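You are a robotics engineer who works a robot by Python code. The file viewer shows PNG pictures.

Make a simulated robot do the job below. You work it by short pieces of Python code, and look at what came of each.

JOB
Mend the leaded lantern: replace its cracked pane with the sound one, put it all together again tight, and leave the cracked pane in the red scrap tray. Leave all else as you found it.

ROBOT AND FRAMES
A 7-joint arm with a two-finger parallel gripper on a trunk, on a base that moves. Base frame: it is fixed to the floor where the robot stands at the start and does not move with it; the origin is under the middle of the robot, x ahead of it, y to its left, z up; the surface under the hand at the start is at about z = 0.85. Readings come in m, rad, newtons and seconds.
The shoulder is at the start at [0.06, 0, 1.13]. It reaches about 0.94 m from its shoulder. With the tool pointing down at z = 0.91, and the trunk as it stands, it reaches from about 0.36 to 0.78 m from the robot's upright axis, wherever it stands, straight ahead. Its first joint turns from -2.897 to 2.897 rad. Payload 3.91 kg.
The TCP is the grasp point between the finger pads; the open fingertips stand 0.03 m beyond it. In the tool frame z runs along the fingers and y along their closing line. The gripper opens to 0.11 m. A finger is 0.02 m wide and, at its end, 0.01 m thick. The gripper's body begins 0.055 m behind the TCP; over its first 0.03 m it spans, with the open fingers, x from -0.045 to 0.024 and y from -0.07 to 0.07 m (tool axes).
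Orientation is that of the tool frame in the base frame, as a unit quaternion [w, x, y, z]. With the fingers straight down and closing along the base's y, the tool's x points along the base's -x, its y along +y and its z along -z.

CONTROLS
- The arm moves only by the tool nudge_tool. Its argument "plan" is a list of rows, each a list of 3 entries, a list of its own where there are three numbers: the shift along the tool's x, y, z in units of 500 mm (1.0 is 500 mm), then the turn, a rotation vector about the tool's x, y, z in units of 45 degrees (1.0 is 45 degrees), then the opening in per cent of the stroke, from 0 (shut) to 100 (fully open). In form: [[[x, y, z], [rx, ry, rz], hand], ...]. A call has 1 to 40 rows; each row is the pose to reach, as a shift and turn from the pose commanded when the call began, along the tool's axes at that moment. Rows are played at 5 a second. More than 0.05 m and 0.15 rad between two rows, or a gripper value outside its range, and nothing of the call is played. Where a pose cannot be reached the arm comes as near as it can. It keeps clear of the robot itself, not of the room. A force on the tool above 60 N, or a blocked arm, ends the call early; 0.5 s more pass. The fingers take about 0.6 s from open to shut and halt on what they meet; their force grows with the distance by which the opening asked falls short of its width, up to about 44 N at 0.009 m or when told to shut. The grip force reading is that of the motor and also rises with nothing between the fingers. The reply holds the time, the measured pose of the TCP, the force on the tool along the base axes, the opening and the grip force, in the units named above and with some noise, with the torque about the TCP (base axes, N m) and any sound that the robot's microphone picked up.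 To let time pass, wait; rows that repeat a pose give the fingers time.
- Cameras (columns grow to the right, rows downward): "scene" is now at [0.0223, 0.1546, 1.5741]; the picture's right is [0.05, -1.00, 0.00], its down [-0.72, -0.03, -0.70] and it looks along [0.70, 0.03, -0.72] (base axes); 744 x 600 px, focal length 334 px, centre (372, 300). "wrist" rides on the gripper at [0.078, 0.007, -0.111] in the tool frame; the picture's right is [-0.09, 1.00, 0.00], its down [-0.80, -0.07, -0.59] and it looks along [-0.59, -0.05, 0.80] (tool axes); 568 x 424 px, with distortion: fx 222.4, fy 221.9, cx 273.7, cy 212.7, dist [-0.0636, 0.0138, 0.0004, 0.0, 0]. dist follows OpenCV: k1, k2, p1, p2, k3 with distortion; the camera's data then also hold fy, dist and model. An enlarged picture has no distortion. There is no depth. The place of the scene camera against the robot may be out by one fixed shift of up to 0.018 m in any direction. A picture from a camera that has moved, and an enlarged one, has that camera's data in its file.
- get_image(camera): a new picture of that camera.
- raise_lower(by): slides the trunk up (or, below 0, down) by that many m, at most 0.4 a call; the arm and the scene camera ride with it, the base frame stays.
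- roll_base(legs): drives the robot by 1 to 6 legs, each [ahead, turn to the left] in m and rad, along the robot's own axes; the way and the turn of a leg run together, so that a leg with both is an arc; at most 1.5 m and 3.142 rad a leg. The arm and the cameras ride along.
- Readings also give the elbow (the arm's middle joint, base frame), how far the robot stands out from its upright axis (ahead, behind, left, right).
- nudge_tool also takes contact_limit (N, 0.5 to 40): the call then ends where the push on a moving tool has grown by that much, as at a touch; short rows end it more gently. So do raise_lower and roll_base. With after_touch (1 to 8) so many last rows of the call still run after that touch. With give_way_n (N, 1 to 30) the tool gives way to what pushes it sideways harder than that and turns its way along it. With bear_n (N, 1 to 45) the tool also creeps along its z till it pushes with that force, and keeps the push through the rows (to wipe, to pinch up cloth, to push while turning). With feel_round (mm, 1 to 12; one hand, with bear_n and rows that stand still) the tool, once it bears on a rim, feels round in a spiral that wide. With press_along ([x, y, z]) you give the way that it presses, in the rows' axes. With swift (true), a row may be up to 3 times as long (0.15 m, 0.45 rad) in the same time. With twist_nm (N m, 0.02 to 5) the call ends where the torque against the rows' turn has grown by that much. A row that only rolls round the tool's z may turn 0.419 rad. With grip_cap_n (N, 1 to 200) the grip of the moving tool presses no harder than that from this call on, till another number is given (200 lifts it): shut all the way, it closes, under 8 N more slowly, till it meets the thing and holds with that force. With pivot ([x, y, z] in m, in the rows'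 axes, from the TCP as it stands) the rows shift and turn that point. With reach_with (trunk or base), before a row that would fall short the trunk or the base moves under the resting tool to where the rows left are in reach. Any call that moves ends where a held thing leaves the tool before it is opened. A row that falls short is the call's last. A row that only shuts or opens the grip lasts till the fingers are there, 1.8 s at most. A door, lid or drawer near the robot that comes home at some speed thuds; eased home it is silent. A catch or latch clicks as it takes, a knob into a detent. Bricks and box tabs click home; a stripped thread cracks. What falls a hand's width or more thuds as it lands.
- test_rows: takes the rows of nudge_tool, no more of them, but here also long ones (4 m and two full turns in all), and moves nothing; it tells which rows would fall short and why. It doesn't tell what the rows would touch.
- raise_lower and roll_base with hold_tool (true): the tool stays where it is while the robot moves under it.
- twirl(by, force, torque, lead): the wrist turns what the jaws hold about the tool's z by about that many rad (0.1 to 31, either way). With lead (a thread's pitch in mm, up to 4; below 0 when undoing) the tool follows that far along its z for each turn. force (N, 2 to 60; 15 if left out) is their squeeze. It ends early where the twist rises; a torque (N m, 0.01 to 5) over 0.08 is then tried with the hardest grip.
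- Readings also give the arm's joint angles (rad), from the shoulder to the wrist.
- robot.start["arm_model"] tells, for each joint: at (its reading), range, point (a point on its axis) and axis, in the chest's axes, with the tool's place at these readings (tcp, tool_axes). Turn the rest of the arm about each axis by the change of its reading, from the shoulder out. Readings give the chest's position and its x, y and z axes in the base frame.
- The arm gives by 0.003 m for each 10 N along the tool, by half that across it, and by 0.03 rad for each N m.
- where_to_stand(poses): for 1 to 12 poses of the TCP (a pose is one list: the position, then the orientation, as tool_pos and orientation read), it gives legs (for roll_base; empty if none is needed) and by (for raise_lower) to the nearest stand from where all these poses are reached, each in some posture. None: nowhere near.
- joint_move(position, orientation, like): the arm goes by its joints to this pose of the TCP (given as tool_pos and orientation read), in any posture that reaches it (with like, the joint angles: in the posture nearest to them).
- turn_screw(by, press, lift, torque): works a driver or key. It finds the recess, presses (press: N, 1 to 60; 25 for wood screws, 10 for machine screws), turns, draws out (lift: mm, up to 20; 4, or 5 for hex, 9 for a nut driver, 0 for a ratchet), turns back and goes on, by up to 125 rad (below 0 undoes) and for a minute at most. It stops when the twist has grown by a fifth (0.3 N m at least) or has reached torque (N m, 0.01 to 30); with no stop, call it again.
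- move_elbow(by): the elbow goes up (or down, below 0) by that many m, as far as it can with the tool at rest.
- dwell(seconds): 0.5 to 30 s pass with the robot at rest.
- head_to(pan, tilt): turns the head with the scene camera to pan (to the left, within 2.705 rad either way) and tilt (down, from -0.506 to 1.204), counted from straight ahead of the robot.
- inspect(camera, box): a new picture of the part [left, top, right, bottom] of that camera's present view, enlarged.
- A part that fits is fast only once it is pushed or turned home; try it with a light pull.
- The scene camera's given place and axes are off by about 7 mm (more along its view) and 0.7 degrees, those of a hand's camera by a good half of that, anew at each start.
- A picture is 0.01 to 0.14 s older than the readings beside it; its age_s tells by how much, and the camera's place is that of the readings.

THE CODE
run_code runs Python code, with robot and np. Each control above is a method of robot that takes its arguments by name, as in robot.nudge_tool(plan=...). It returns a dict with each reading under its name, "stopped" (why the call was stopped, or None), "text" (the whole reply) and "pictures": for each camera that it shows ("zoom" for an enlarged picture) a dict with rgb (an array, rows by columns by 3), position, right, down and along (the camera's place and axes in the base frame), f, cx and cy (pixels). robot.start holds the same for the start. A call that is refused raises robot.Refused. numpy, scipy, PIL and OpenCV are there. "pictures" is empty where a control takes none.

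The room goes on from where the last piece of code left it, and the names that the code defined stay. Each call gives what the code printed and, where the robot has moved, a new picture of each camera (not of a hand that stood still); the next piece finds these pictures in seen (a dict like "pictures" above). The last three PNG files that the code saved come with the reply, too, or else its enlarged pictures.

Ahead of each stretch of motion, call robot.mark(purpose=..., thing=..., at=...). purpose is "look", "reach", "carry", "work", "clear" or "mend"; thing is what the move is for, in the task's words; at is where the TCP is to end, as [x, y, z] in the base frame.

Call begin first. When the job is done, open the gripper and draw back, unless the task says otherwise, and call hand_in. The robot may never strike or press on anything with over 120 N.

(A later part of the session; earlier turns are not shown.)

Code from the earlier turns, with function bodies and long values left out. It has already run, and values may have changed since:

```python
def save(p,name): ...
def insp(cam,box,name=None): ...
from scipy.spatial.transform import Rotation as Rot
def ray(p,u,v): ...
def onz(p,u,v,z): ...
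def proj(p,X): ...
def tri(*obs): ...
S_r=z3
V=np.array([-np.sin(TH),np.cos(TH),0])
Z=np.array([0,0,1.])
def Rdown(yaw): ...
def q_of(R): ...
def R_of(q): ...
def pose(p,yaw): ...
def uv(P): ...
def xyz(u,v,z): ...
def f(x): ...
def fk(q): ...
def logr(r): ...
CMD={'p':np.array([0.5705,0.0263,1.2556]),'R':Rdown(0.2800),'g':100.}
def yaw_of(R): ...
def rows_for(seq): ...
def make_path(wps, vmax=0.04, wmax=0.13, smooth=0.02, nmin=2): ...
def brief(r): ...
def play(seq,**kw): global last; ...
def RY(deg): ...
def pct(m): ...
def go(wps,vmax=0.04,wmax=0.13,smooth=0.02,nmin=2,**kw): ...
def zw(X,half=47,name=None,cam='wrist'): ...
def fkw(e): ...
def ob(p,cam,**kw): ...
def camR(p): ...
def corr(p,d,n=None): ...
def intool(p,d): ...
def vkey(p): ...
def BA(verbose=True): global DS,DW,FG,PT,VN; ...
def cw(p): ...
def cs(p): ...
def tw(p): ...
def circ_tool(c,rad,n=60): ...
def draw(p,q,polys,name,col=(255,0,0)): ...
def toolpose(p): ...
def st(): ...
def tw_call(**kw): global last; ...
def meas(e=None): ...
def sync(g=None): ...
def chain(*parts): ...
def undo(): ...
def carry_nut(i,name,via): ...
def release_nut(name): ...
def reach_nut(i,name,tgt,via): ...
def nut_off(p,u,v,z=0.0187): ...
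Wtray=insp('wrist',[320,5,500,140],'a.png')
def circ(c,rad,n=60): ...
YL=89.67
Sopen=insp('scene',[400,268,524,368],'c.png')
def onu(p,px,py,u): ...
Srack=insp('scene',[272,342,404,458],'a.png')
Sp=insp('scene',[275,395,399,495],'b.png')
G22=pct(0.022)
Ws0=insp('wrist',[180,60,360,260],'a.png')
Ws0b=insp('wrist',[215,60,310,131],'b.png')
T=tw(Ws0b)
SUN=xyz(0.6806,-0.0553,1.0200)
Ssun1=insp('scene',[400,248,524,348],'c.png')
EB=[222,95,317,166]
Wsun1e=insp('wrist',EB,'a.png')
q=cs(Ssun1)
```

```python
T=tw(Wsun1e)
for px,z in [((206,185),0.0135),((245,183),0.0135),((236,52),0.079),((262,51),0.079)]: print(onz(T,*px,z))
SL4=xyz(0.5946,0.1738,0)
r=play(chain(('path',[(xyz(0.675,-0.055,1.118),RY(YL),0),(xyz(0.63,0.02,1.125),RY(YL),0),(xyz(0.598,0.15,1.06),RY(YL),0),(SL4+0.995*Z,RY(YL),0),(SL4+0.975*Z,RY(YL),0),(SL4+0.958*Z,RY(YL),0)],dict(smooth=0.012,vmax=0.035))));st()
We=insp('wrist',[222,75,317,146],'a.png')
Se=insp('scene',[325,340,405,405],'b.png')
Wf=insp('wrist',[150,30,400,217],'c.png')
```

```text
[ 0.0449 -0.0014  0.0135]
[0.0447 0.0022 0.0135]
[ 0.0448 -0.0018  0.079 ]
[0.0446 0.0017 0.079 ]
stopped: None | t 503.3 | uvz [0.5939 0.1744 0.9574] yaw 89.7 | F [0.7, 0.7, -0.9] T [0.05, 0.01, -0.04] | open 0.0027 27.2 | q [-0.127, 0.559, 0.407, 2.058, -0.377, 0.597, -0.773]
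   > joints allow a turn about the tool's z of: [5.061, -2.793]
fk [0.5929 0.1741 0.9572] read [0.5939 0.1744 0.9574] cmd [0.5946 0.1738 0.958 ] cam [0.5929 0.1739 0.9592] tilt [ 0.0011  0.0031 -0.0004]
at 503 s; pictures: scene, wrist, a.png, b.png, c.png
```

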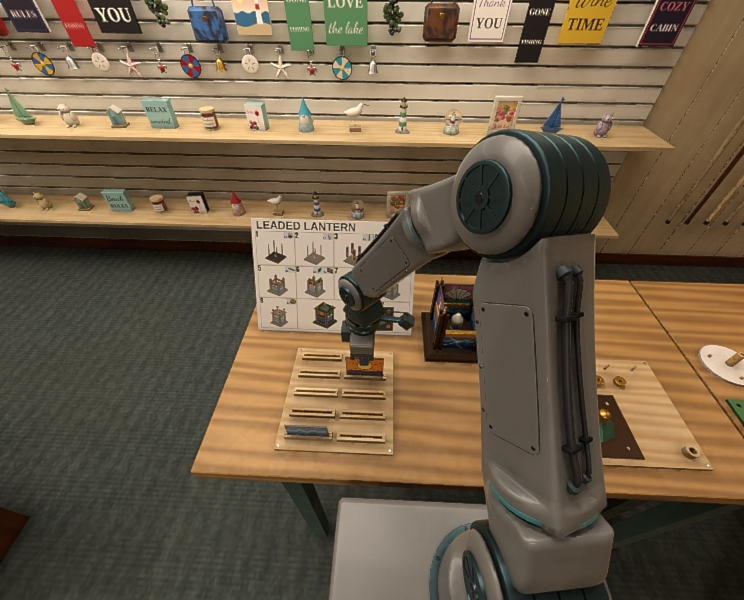

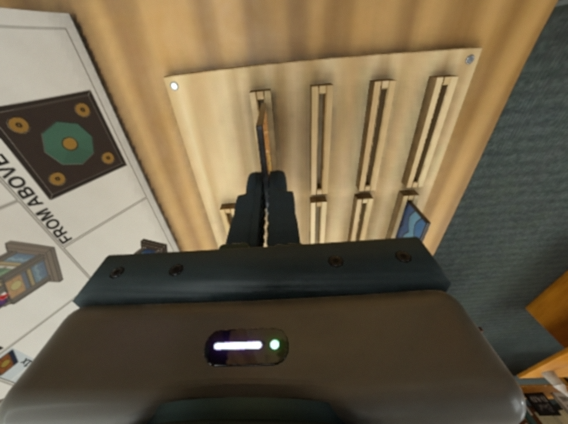

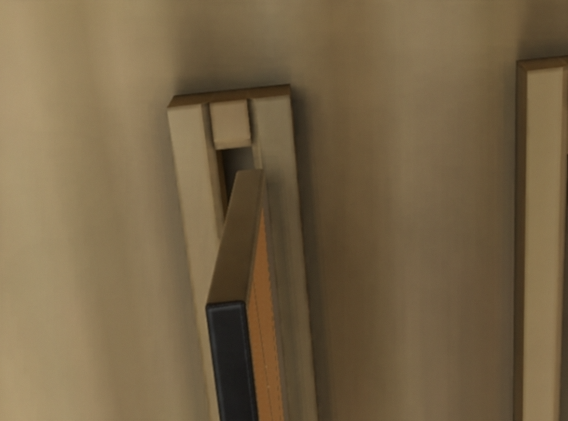

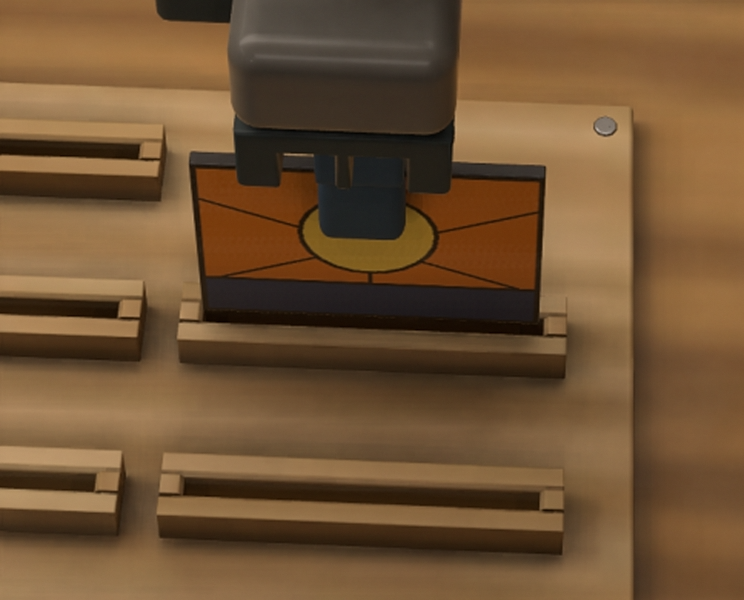

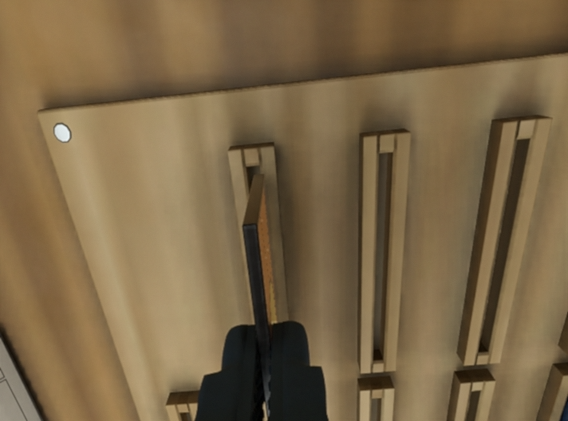

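```python
T=tw(We)
for z in (0.084,0.086,0.088): print(z,onz(T,216,149,z),onz(T,250,146,z))
T=tw(Wf)
for px in [(386,152),(379,360),(523,139),(485,351)]: print(onz(T,*px,0.086))
print('screw',onz(T,62,132,0.0995))
q=cs(Se)
print([uv(onu(q,*p_,0.592)) for p_ in [(204,311),(539,322),(191,166),(546,179)]])
print([uv(onz(q,*p_,0.872)) for p_ in [(201,321),(544,334),(203,301),(545,314)]])
```

```text
0.084 [ 0.047  -0.0046  0.084 ] [0.047  0.0001 0.084 ]
0.086 [ 0.0467 -0.0048  0.086 ] [0.0467 0.     0.086 ]
0.088 [ 0.0464 -0.0049  0.088 ] [ 0.0464 -0.0001  0.088 ]
[0.0469 0.0468 0.086 ]
[-0.0409  0.0471  0.086 ]
[0.0466 0.0957 0.086 ]
[-0.0404  0.0964  0.086 ]
screw [ 0.0627 -0.0744  0.0995]
[array([0.592 , 0.2176, 0.8766]), array([0.592 , 0.1305, 0.8772]), array([0.592 , 0.2175, 0.9424]), array([0.592 , 0.1306, 0.9422])]
[array([0.5918, 0.2186, 0.872 ]), array([0.5917, 0.1291, 0.872 ]), array([0.5978, 0.2187, 0.872 ]), array([0.5976, 0.1289, 0.872 ])]
at 503 s; pictures: none, as the robot has not moved
```

```python
SL4=xyz(0.5946+0.0021,0.1738-0.0006,0)
r=play([(SL4+0.956*Z,RY(YL),0),(SL4+0.953*Z,RY(YL),0)]);st()
We=insp('wrist',[222,75,317,146],'a.png')
Se=insp('scene',[325,340,405,405],'b.png')
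```

```text
stopped: None | t 504.0 | uvz [0.5957 0.1732 0.9518] yaw 89.6 | F [0.0, -0.6, -0.5] T [-0.02, 0.01, 0.01] | open 0.0027 27.0 | q [-0.129, 0.574, 0.4, 2.051, -0.384, 0.588, -0.773]
   > joints allow a turn about the tool's z of: [5.061, -2.793]
fk [0.5963 0.1735 0.9518] read [0.5957 0.1732 0.9518] cmd [0.5967 0.1732 0.953 ] cam [0.5962 0.1736 0.954 ] tilt [0.0024 0.0028 0.    ]
at 504 s; pictures: scene, wrist, a.png, b.png
```

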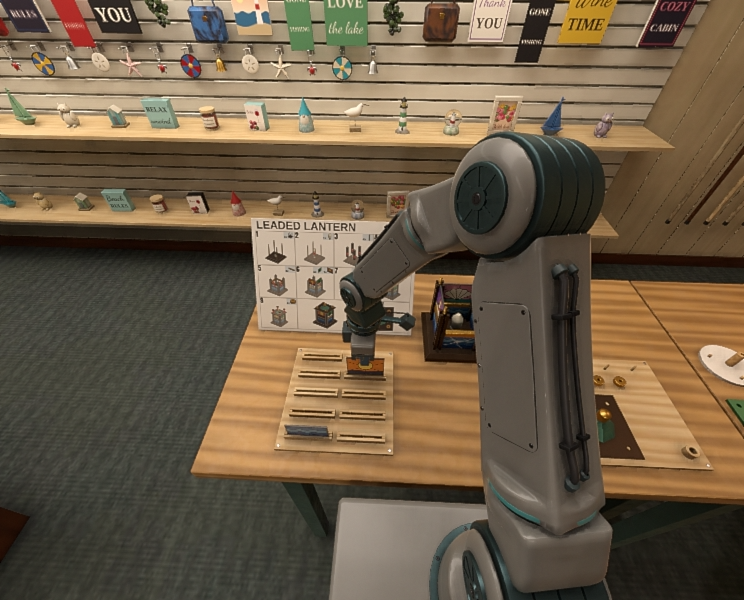

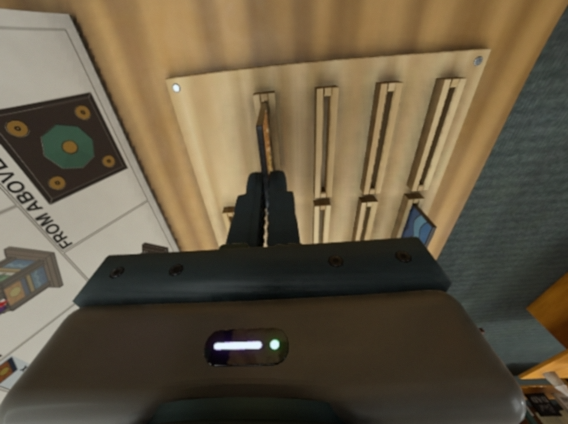

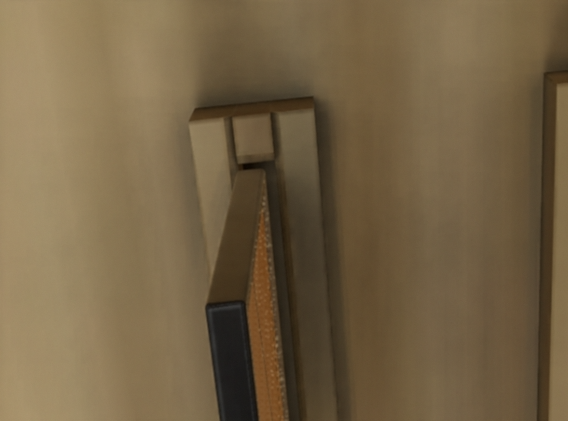

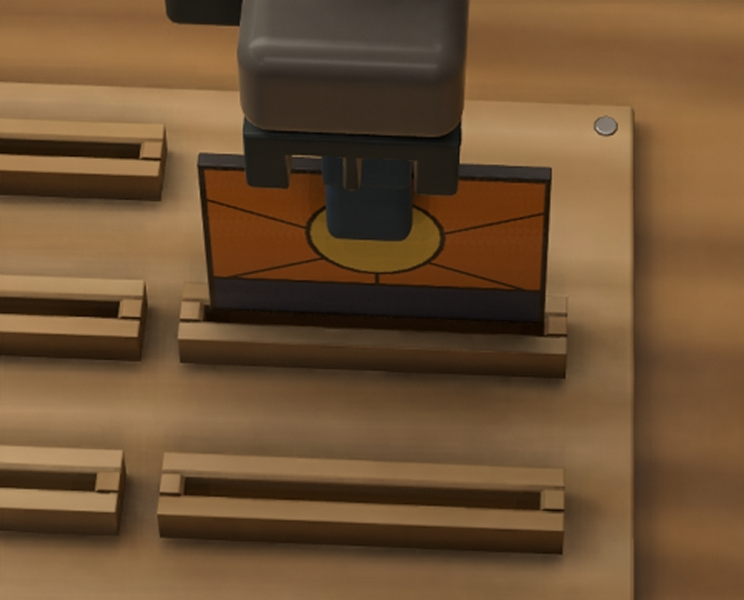

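```python
SL4=xyz(0.5946+0.0012,0.1738-0.0003,0)
r=play([(SL4+z*Z,RY(YL),0) for z in (0.9515,0.9495,0.947,0.944,0.941,0.9385,0.9365,0.9345,0.9325)],contact_limit=4);st()
We=insp('wrist',[222,75,317,146],'a.png')
Se=insp('scene',[325,340,405,405],'b.png')
```

```text
stopped: stopped in row 7: the force on the tool changed by as much as was asked; the commanded pose now lies on the row's line, as far along as the tool got | t 506.0 | uvz [0.5956 0.1749 0.9379] yaw 89.6 | F [1.0, 0.2, 0.9] T [0.01, 0.05, -0.02] | open 0.0027 26.8 | q [-0.145, 0.602, 0.38, 2.054, -0.403, 0.557, -0.756]
   > joints allow a turn about the tool's z of: [5.061, -2.793]
   > stopped in row 7: the force on the tool changed by as much as was asked; the commanded pose now lies on the row's line, as far along as the tool got
fk [0.5961 0.173  0.9378] read [0.5956 0.1749 0.9379] cmd [0.5956 0.1749 0.9379] cam [0.5969 0.1737 0.9407] tilt [-0.0012  0.002  -0.0007]
at 506 s; pictures: scene, wrist, a.png, b.png
```

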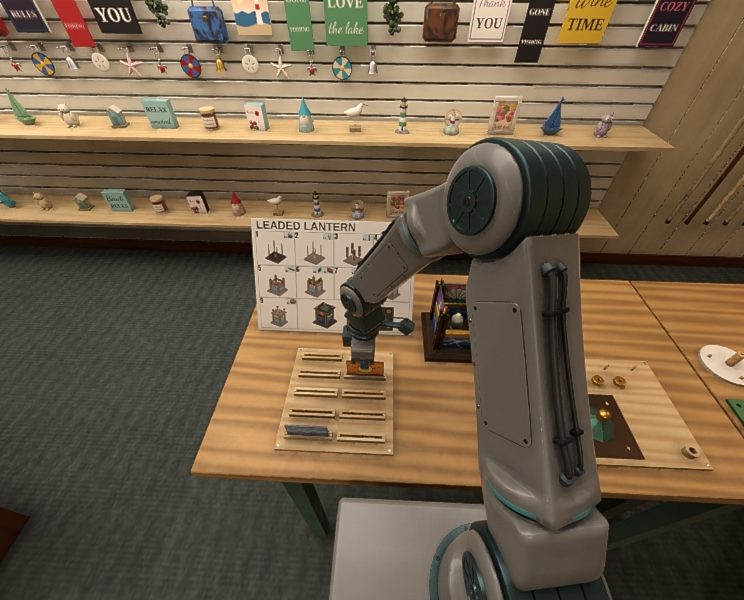

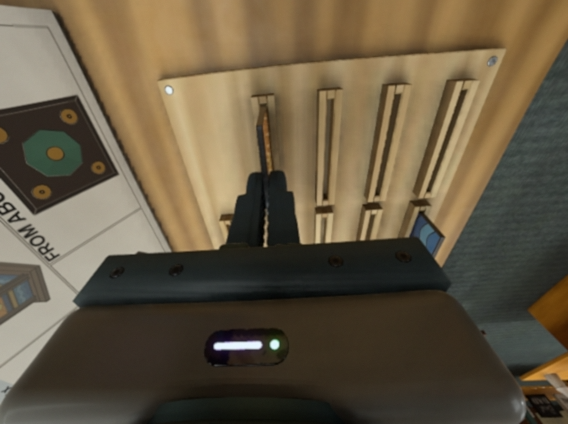

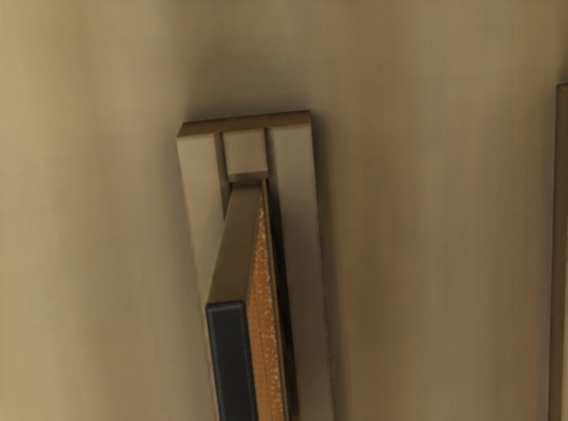

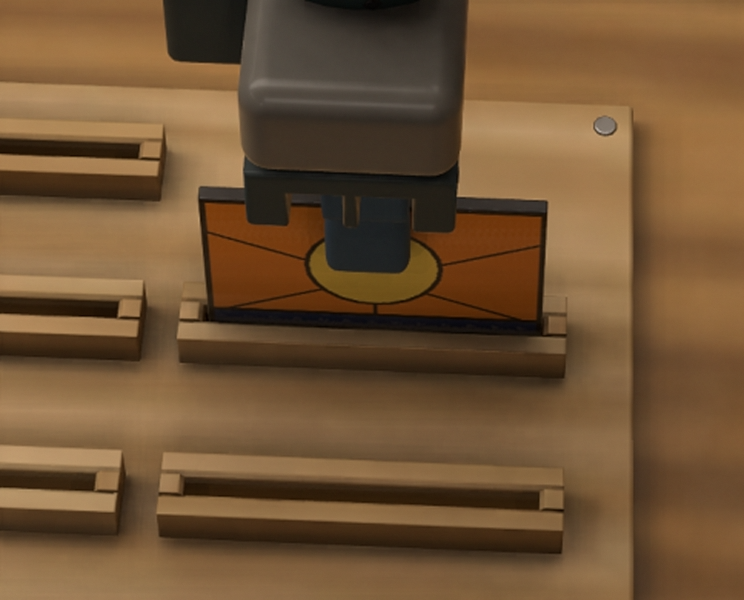

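```python
q=cs(Ssun1)
for n,px,u in [('top back',(365,493),0.6858),('top front',(365,511),0.6758),('bot front',(365,535),0.6758),('L',(273,520),0.6758),('R',(459,525),0.6758)]: print(n,uv(onu(q,*px,u)))
q=cs(Sp)
for n,px in dict(TL=(57,188),TR=(313,199)).items(): print(n,uv(onu(q,*px,0.4435)),uv(onu(q,*px,0.445)))
SUNZ=meas()[0][2];SUNR=meas()
CMD['p']=SL4+SUNZ*Z;CMD['R']=RY(YL)
p=CMD['p'].copy()
robot.mark(purpose="clear",thing="upper front pane (sun)",at=list(p+0.02*Z))
G24=pct(0.024)
r=play([(p,RY(YL),G24),(p+0.004*Z,RY(YL),G24)],grip_cap_n=30)
CAME=xyz(0.6808,-0.0653,0.9585)
robot.mark(purpose="reach",thing="front lead bar",at=list(CAME))
r=play(chain(('path',[(SL4+0.99*Z,RY(YL),G24),(xyz(0.61,0.09,1.075),RY(YL),G24),(xyz(0.66,-0.04,1.09),RY(YL),G24),(CAME+0.10*Z,RY(YL),G24),(CAME+0.06*Z,RY(YL),G24),(CAME+0.025*Z,RY(YL),G24)],dict(smooth=0.012))));st()
Wc=insp('wrist',[180,60,360,260],'a.png')
Sc=insp('scene',[400,268,524,368],'b.png')
```

```text
top back [ 0.6858 -0.0559  0.9408]
top front [ 0.6758 -0.0543  0.9415]
bot front [ 0.6758 -0.0573  0.9261]
L [ 0.6758 -0.0187  0.9338]
R [ 0.6758 -0.0935  0.9345]
TL [0.4435 0.3277 0.9124] [0.445  0.3287 0.9088]
TR [0.4435 0.2412 0.9119] [0.445  0.2417 0.9083]
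stopped: None | t 507.1 | uvz [0.5955 0.1737 0.9418] yaw 89.6 | F [0.1, -0.3, -0.2] T [-0.01, -0.05, 0.01] | open 0.0244 0.1 | q [-0.141, 0.593, 0.386, 2.054, -0.398, 0.565, -0.759]
   > joints allow a turn about the tool's z of: [5.061, -2.793]
stopped: None | t 509.9 | uvz [ 0.6801 -0.065   0.9829] yaw 89.6 | F [0.2, -0.3, 0.1] T [0.01, 0.0, -0.01] | open 0.0244 0.1 | q [0.368, 0.578, 0.356, 1.895, -0.29, 0.721, -1.412]
   > joints allow a turn about the tool's z of: [5.585, -2.269]
fk [ 0.6803 -0.0657  0.9828] read [ 0.6801 -0.065   0.9829] cmd [ 0.6808 -0.0653  0.9835] cam [ 0.6809 -0.0655  0.9844] tilt [ 0.0012  0.0024 -0.0007]
at 510 s; pictures: scene, wrist, a.png, b.png
```

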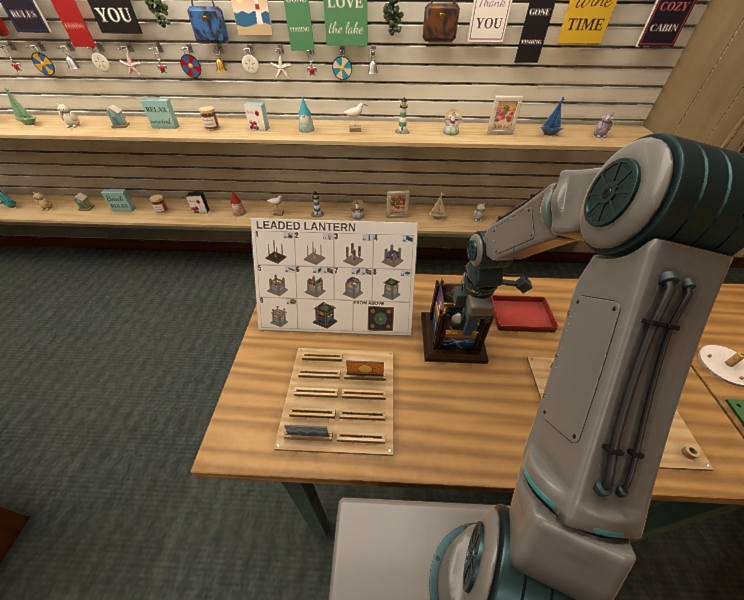

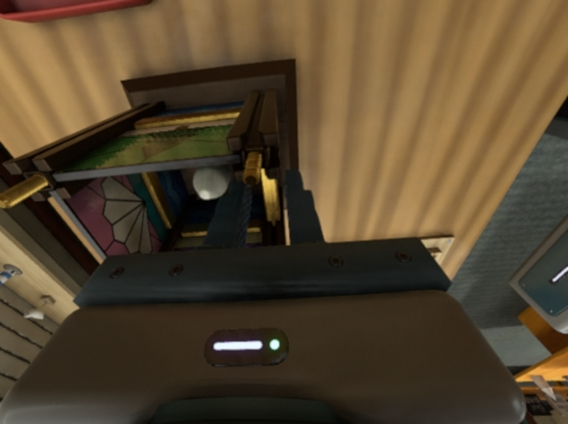

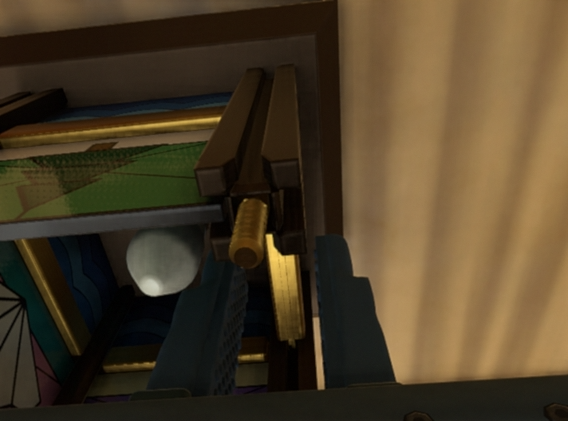

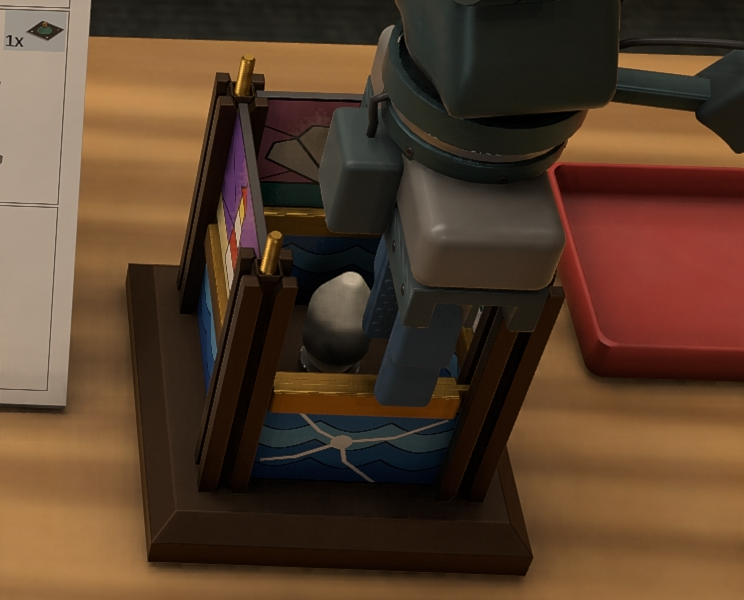

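```python
CAME=xyz(0.6809,-0.0653,0.9600)
r=play([(CAME+dz*Z,RY(YL),g) for dz,g in ((0.018,G24),(0.010,pct(0.021)),(0.004,pct(0.019)),(0,pct(0.019)))],contact_limit=4);st()
Wc=insp('wrist',[200,120,340,260],'a.png')
Sc=insp('scene',[420,290,513,365],'b.png')
```

```text
stopped: None | t 511.5 | uvz [ 0.6795 -0.0647  0.9597] yaw 89.7 | F [0.6, -0.2, -0.8] T [-0.01, -0.02, -0.02] | open 0.019 0.1 | q [0.354, 0.618, 0.339, 1.904, -0.311, 0.672, -1.396]
   > joints allow a turn about the tool's z of: [5.585, -2.269]
fk [ 0.6804 -0.0653  0.9606] read [ 0.6795 -0.0647  0.9597] cmd [ 0.6809 -0.0653  0.96  ] cam [ 0.6815 -0.0647  0.9621] tilt [0.0019 0.0017 0.0009]
at 512 s; pictures: scene, wrist, a.png, b.png
```

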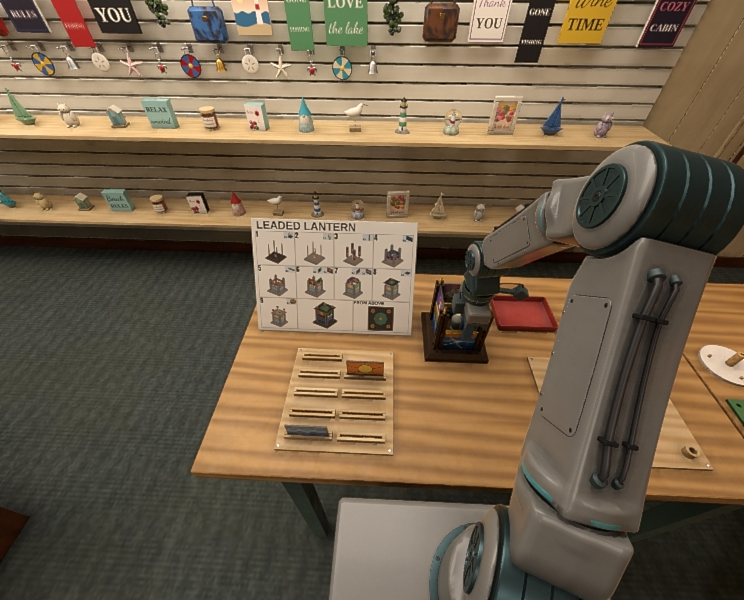

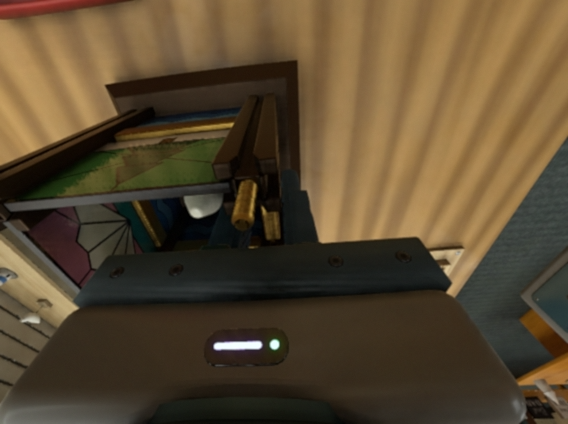

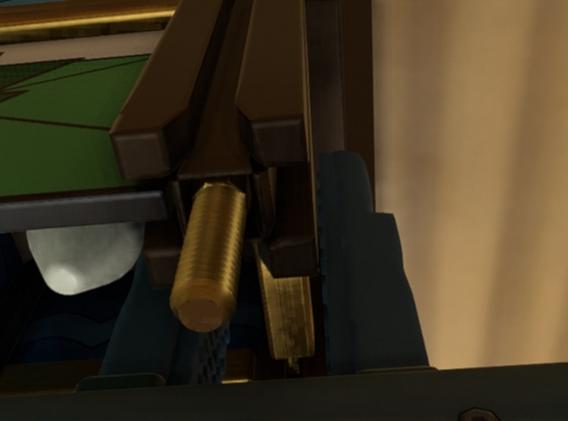

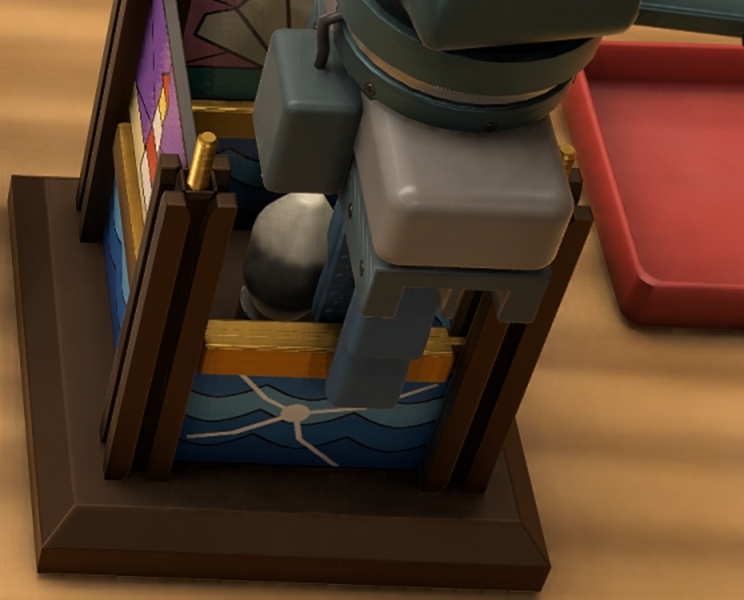

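```python
CR=xyz(0.645,0.165,0)
robot.mark(purpose="carry",thing="front lead bar",at=list(CR+0.893*Z))
r=play([(CAME,RY(YL),0)],grip_cap_n=30);st();CAME0=meas()
Wc0=insp('wrist',[200,120,340,260])
r=play([(CAME+dz*Z,RY(YL),0) for dz in (0.003,0.01,0.025,0.04,0.055,0.07,0.085,0.095)],contact_limit=8);st()
Wc1=insp('wrist',[200,100,340,260],'a.png')
Sc1=insp('scene',[420,270,513,345],'b.png')
Sc2=insp('scene',[420,300,513,375],'c.png')
```

```text
stopped: None | t 512.2 | uvz [ 0.6797 -0.0647  0.9595] yaw 89.7 | F [0.3, 0.7, -0.7] T [0.0, 0.01, 0.03] | open 0.0108 28.1 | q [0.354, 0.62, 0.339, 1.904, -0.311, 0.672, -1.396]
   > mean force: [0.34, -0.3, -0.05]
   > joints allow a turn about the tool's z of: [5.585, -2.269]
fk [ 0.6801 -0.0652  0.9597] read [ 0.6797 -0.0647  0.9595] cmd [ 0.6809 -0.0653  0.96  ] cam [ 0.6814 -0.0646  0.962 ] tilt [0.0021 0.0037 0.0009]
stopped: None | t 516.5 | uvz [ 0.6796 -0.0653  1.055 ] yaw 89.7 | F [-0.4, -0.2, 0.3] T [-0.01, -0.01, 0.03] | open 0.0107 28.2 | q [0.407, 0.459, 0.405, 1.843, -0.225, 0.887, -1.464]
   > joints allow a turn about the tool's z of: [5.585, -2.269]
fk [ 0.6804 -0.065   1.0554] read [ 0.6796 -0.0653  1.055 ] cmd [ 0.6809 -0.0653  1.055 ] cam [ 0.6813 -0.0654  1.0562] tilt [0.001  0.0026 0.0003]
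at 517 s; pictures: scene, wrist, a.png, b.png, c.png
```

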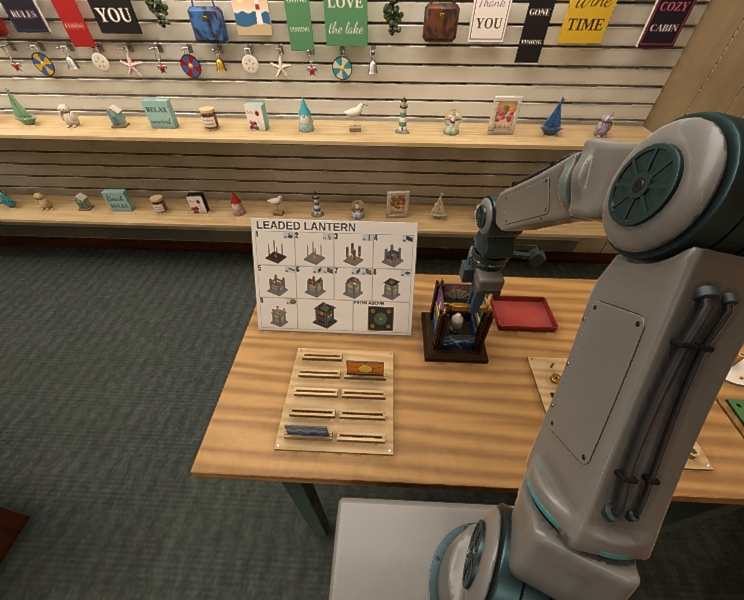

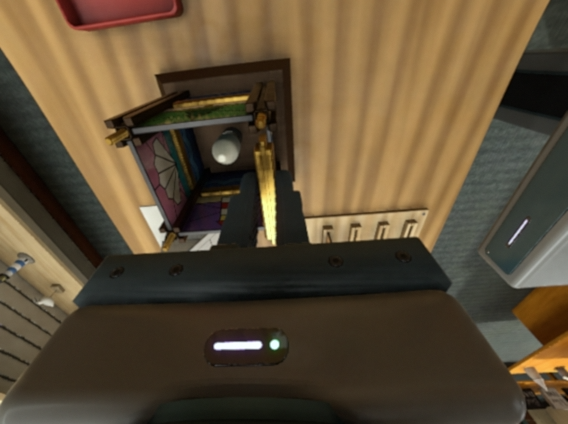

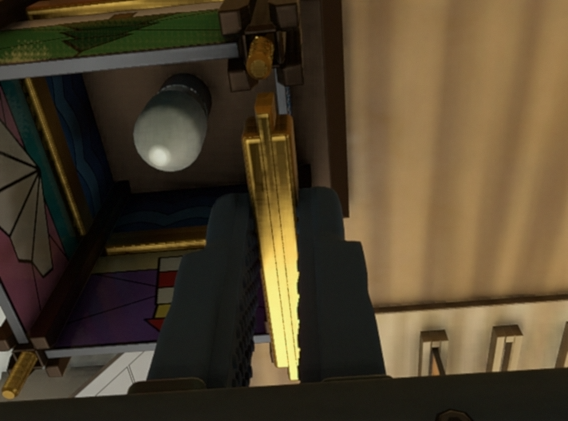

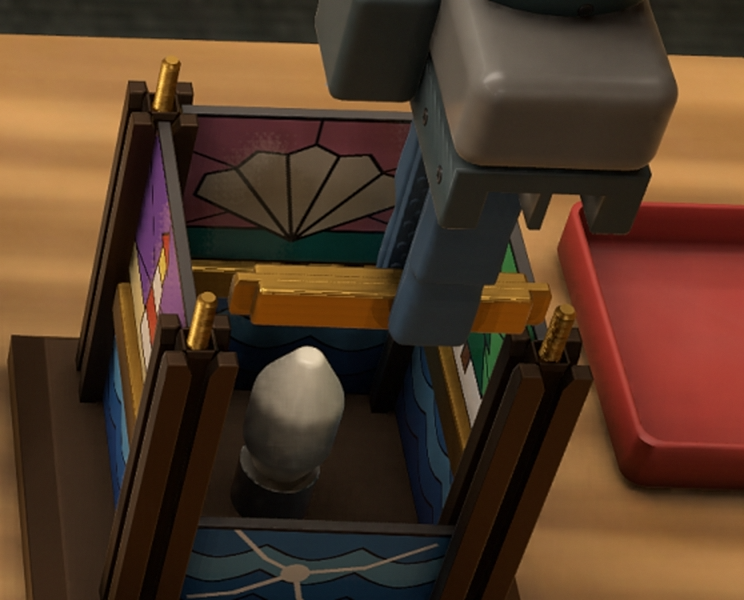

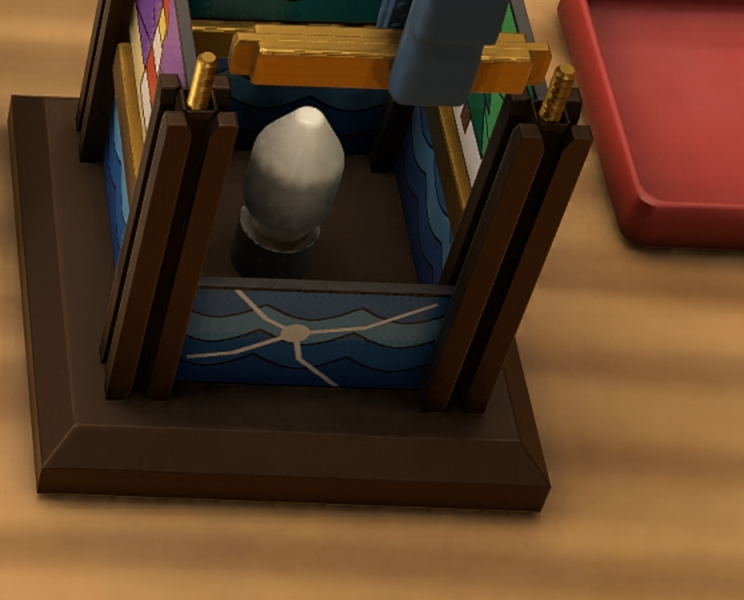

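```python
q=cs(Sc2)
for n,px,u in [('top front',(320,292),0.6788),('top back',(320,282),0.6828),('bot',(300,385),0.6788)]: print(n,uv(onu(q,*px,u)))
CR=xyz(0.565,-0.0653,0)
robot.mark(purpose="carry",thing="front lead bar",at=list(CR+0.884*Z))
r=play(chain(('path',[(xyz(0.672,-0.0653,1.073),RY(YL),0),(xyz(0.60,-0.0653,1.06),RY(YL),0),(CR+0.99*Z,RY(YL),0),(CR+0.92*Z,RY(YL),0),(CR+0.893*Z,RY(YL),0)],dict(smooth=0.012,vmax=0.035))));st()
r=play([(CR+z*Z,RY(YL),0) for z in (0.8895,0.8865,0.8845,0.8825,0.881,0.8795,0.878)],contact_limit=3);st()
CAMEZ=meas()[0][2];CAMER=meas()
Wc2=insp('wrist',[200,100,340,260],'a.png')
```

```text
top front [ 0.6788 -0.0559  0.9247]
top back [ 0.6828 -0.0565  0.9246]
bot [ 0.6788 -0.0587  0.8768]
stopped: None | t 518.7 | uvz [ 0.5646 -0.0639  0.8941] yaw 89.7 | F [-0.6, -0.4, 0.2] T [0.03, 0.01, -0.01] | open 0.0107 28.6 | q [0.302, 0.588, 0.213, 2.292, -0.407, 0.297, -1.304]
   > joints allow a turn about the tool's z of: [5.76, -2.443]
fk [ 0.5651 -0.0643  0.8942] read [ 0.5646 -0.0639  0.8941] cmd [ 0.565  -0.0653  0.893 ] cam [ 0.5643 -0.0626  0.8952] tilt [0.0011 0.0023 0.0036]
stopped: stopped in row 5: the force on the tool changed by as much as was asked; the commanded pose now lies on the row's line, as far along as the tool got | t 520.3 | uvz [ 0.565  -0.0651  0.8843] yaw 89.7 | F [-1.1, -0.1, 0.9] T [-0.01, -0.02, -0.02] | open 0.0107 28.1 | q [0.29, 0.614, 0.194, 2.288, -0.417, 0.271, -1.295]
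   > joints allow a turn about the tool's z of: [5.76, -2.443]
   > stopped in row 5: the force on the tool changed by as much as was asked; the commanded pose now lies on the row's line, as far along as the tool got
fk [ 0.5656 -0.0657  0.8845] read [ 0.565  -0.0651  0.8843] cmd [ 0.565  -0.0651  0.8843] cam [ 0.5651 -0.0662  0.8853] tilt [-0.0001  0.0003 -0.0006]
at 520 s; pictures: scene, wrist, a.png
```

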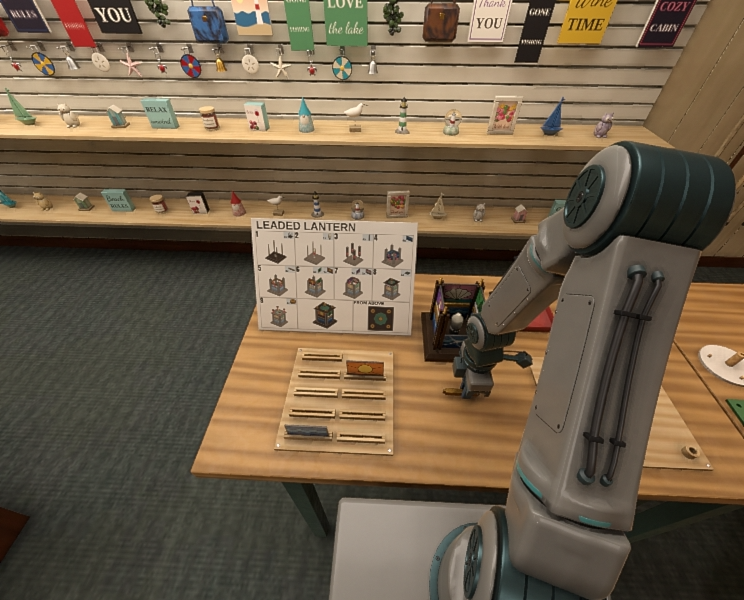

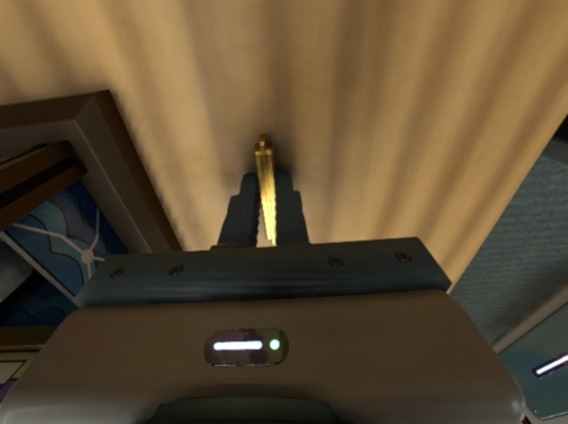

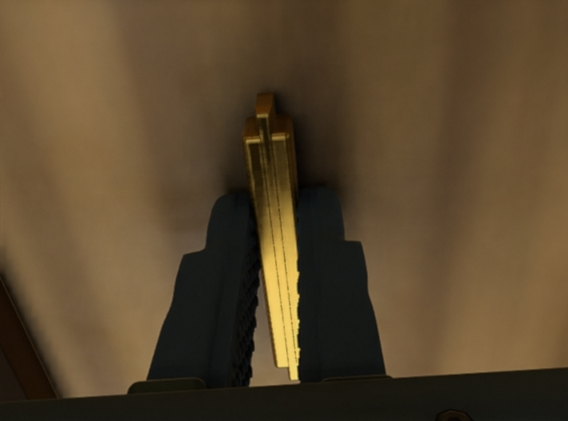

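```python
CMD['p']=CR+CAMEZ*Z;CMD['R']=RY(YL)
p=CMD['p'].copy()
robot.mark(purpose="clear",thing="front lead bar",at=list(p+0.02*Z))
r=play([(p,RY(YL),G24),(p+0.004*Z,RY(YL),G24)])
LOW=xyz(0.6809,-0.0653,0.9450)
G16=pct(0.016)
robot.mark(purpose="reach",thing="cracked pane",at=list(LOW))
r=play(chain(('path',[(CR+0.93*Z,RY(YL),G24),(xyz(0.585,-0.0653,1.02),RY(YL),G22),(xyz(0.64,-0.0653,1.075),RY(YL),G16),(LOW+0.115*Z,RY(YL),G16),(LOW+0.07*Z,RY(YL),G16),(LOW+0.022*Z,RY(YL),G16)],dict(smooth=0.012))));st()
r=play([(LOW+dz*Z,RY(YL),G16) for dz in (0.017,0.010,0.004,0)],contact_limit=4);st()
Wl=insp('wrist',[200,120,340,260],'a.png')
Sl=insp('scene',[420,290,513,365],'b.png')
```

```text
stopped: None | t 521.3 | uvz [ 0.564  -0.0656  0.8889] yaw 89.7 | F [-0.2, 0.1, 0.4] T [0.02, 0.0, 0.02] | open 0.024 0.0 | q [0.297, 0.604, 0.201, 2.292, -0.415, 0.281, -1.299]
   > joints allow a turn about the tool's z of: [5.76, -2.443]
stopped: None | t 523.7 | uvz [ 0.6802 -0.0636  0.9679] yaw 89.6 | F [0.2, 0.1, -0.1] T [0.02, -0.01, -0.02] | open 0.0159 0.2 | q [0.367, 0.609, 0.36, 1.901, -0.323, 0.689, -1.382]
   > joints allow a turn about the tool's z of: [5.585, -2.269]
fk [ 0.6808 -0.0644  0.9671] read [ 0.6802 -0.0636  0.9679] cmd [ 0.6809 -0.0653  0.967 ] cam [ 0.6808 -0.0638  0.968 ] tilt [-0.0004  0.0008 -0.0001]
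stopped: None | t 525.0 | uvz [ 0.6809 -0.065   0.9446] yaw 89.7 | F [0.7, -0.5, -0.3] T [0.0, 0.03, 0.0] | open 0.0159 0.1 | q [0.353, 0.653, 0.339, 1.906, -0.346, 0.642, -1.367]
   > joints allow a turn about the tool's z of: [5.585, -2.269]
fk [ 0.6808 -0.0657  0.9437] read [ 0.6809 -0.065   0.9446] cmd [ 0.6809 -0.0653  0.945 ] cam [ 0.6817 -0.065   0.9456] tilt [-0.0016  0.0023  0.0011]
at 525 s; pictures: scene, wrist, a.png, b.png
```

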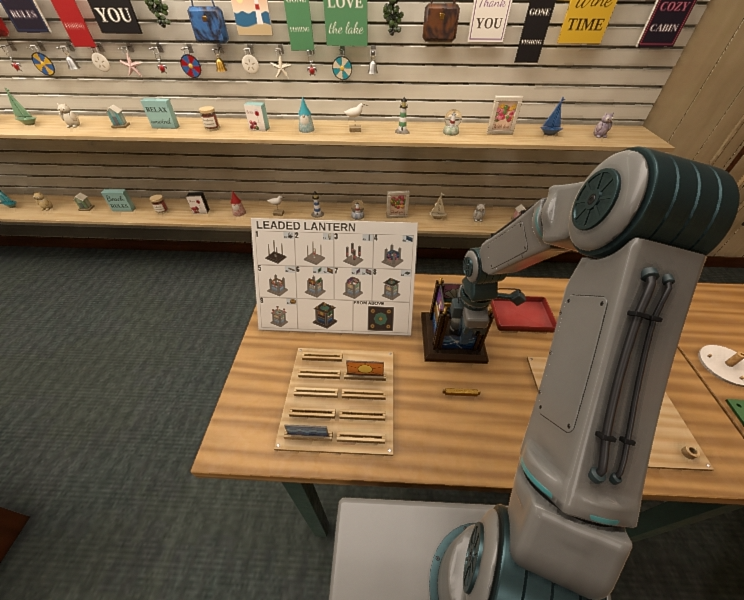

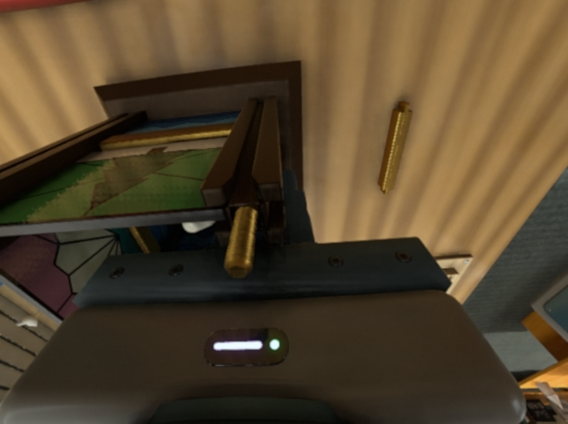

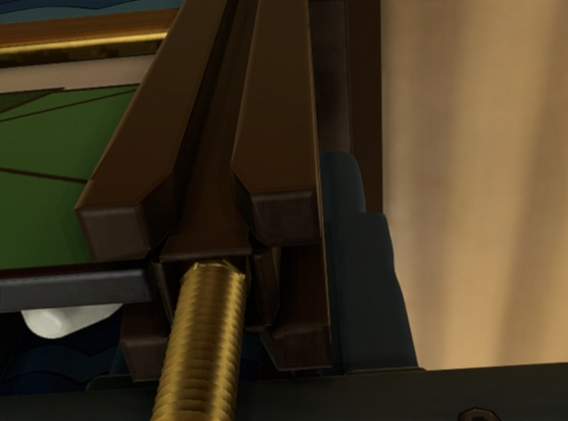

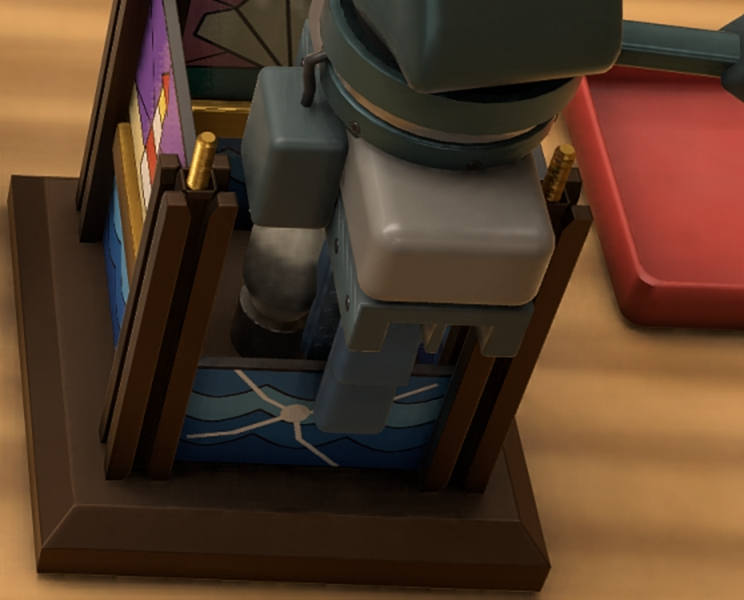

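```python
q=cw(Wtray)
print([uv(onz(q,*p_,0.872)) for p_ in [(80,82),(530,46),(393,392),(47,412)]])
print([uv(onz(q,*p_,0.853)) for p_ in [(475,70),(360,375),(55,388)]])
robot.mark(purpose="carry",thing="cracked pane",at=list(xyz(0.81,-0.28,0.90)))
r=play([(LOW,RY(YL),0)],grip_cap_n=30);st();LOW0=meas()
r=play([(LOW+dz*Z,RY(YL),0) for dz in (0.003,0.01,0.025,0.045,0.065,0.085,0.105,0.125,0.14)],contact_limit=8);st()
Wl1=insp('wrist',EB,'a.png');LOW1=meas()
Sl1=insp('scene',[420,270,513,345],'b.png')
Wl1b=insp('wrist',[120,50,340,260],'c.png')
```

```text
[array([ 0.8795, -0.1881,  0.872 ]), array([ 0.8798, -0.3437,  0.872 ]), array([ 0.7623, -0.3466,  0.872 ]), array([ 0.7627, -0.1882,  0.872 ])]
[array([ 0.8756, -0.3416,  0.853 ]), array([ 0.7652, -0.3423,  0.853 ]), array([ 0.768 , -0.1957,  0.853 ])]
stopped: None | t 526.1 | uvz [ 0.6809 -0.0649  0.9451] yaw 89.7 | F [0.4, 0.5, 1.0] T [-0.01, -0.02, 0.01] | open 0.0028 27.2 | q [0.351, 0.653, 0.339, 1.904, -0.346, 0.644, -1.367]
   > mean force: [0.02, 0.15, 0.03]
   > joints allow a turn about the tool's z of: [5.585, -2.269]
fk [ 0.6812 -0.065   0.9442] read [ 0.6809 -0.0649  0.9451] cmd [ 0.6809 -0.0653  0.945 ] cam [ 0.6807 -0.0648  0.9457] tilt [-0.002   0.002   0.0026]
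stopped: None | t 532.2 | uvz [ 0.6792 -0.0647  1.0857] yaw 89.7 | F [-0.4, -0.9, -0.1] T [-0.01, 0.02, -0.04] | open 0.0028 26.9 | q [0.433, 0.419, 0.436, 1.812, -0.213, 0.958, -1.473]
   > joints allow a turn about the tool's z of: [5.585, -2.269]
fk [ 0.6802 -0.0658  1.085 ] read [ 0.6792 -0.0647  1.0857] cmd [ 0.6809 -0.0653  1.085 ] cam [ 0.6804 -0.0647  1.0868] tilt [-0.0015  0.001  -0.0012]
at 532 s; pictures: scene, wrist, a.png, b.png, c.png
```

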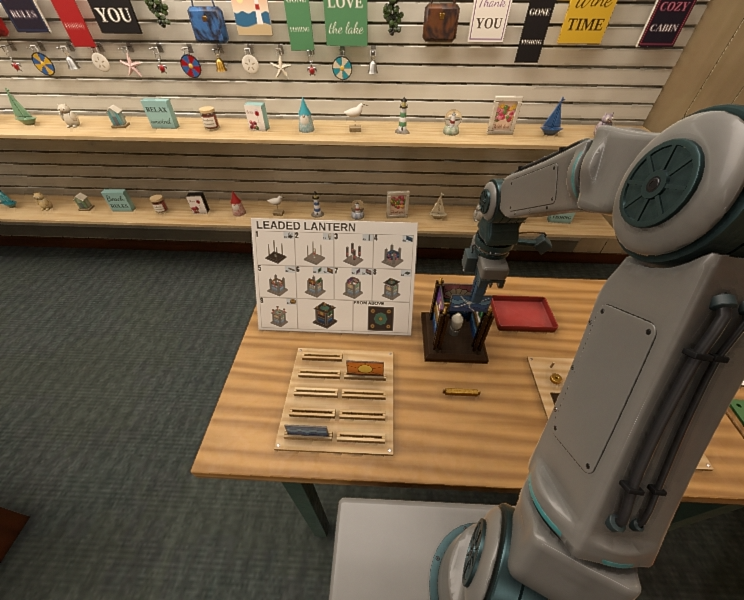

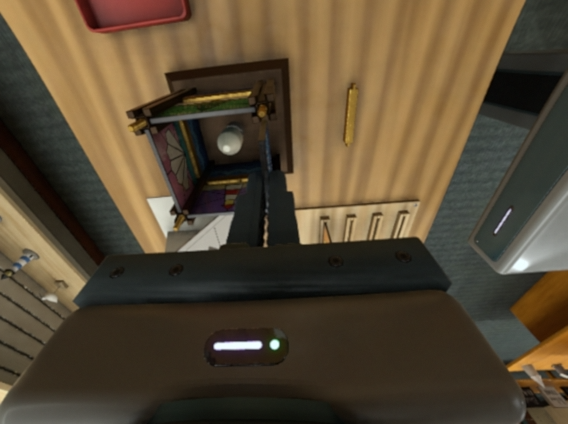

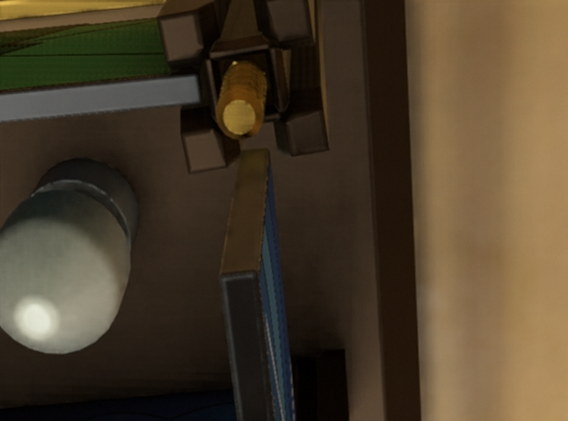

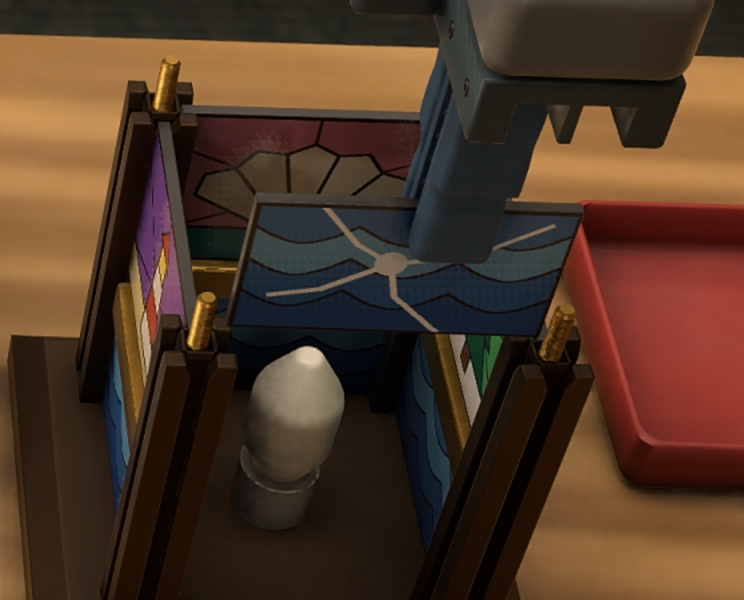

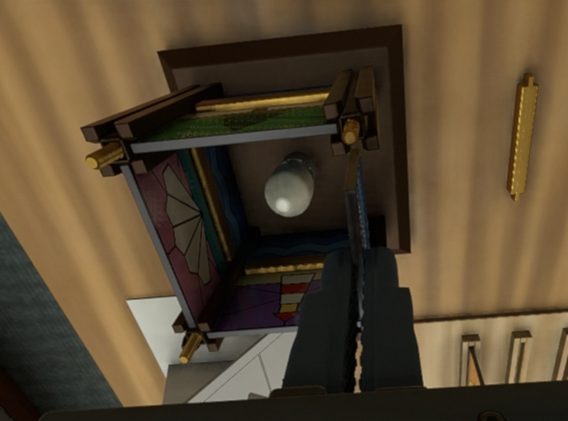

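```python
T=tw(Wl1)
for px,z in [((221,274),0.0195),((258,272),0.0195),((241,153),0.0685),((269,151),0.0685)]: print(onz(T,*px,z))
q=cs(Sl1)
for n,px in dict(TL=(260,202),TR=(583,213),BL=(230,325),BR=(539,335)).items(): print(n,uv(onu(q,*px,0.6785)))
th=np.radians(35)
def RT(a): return Rot.from_rotvec(-V*a)*RY(90)
d=RT(th).apply([0,0,1.]);print(uv(d))
E=xyz(0.860,-0.277,0.8542);TP=E-0.0685*d;print(uv(TP))
seq=chain(('path',[(xyz(0.681,-0.068,1.118),RY(YL),0),(xyz(0.72,-0.19,1.12),RT(0.1),0),(xyz(0.80,-0.272,1.02),RT(0.45),0),(TP+0.04*Z,RT(th),0),(TP+0.010*Z,RT(th),0)],dict(smooth=0.015,vmax=0.035,wmax=0.09)))
print(len(seq))
r=robot.test_rows(plan=rows_for(seq+[(TP,RT(th),0),(TP+xyz(-0.024,0,-0.016),RT(th),20)]));print(r['text'])
```

```text
[ 0.0346 -0.0017  0.0195]
[0.0345 0.0021 0.0195]
[ 0.0344 -0.0019  0.0685]
[0.0343 0.0019 0.0685]
TL [ 0.6785 -0.0127  1.0664]
TR [ 0.6785 -0.0992  1.0659]
BL [ 0.6785 -0.0129  1.0173]
BR [ 0.6785 -0.0996  1.0171]
[ 0.5736 -0.     -0.8192]
[ 0.8207 -0.277   0.9103]
14
every row is in reach
at 532 s; pictures: scene, wrist
```

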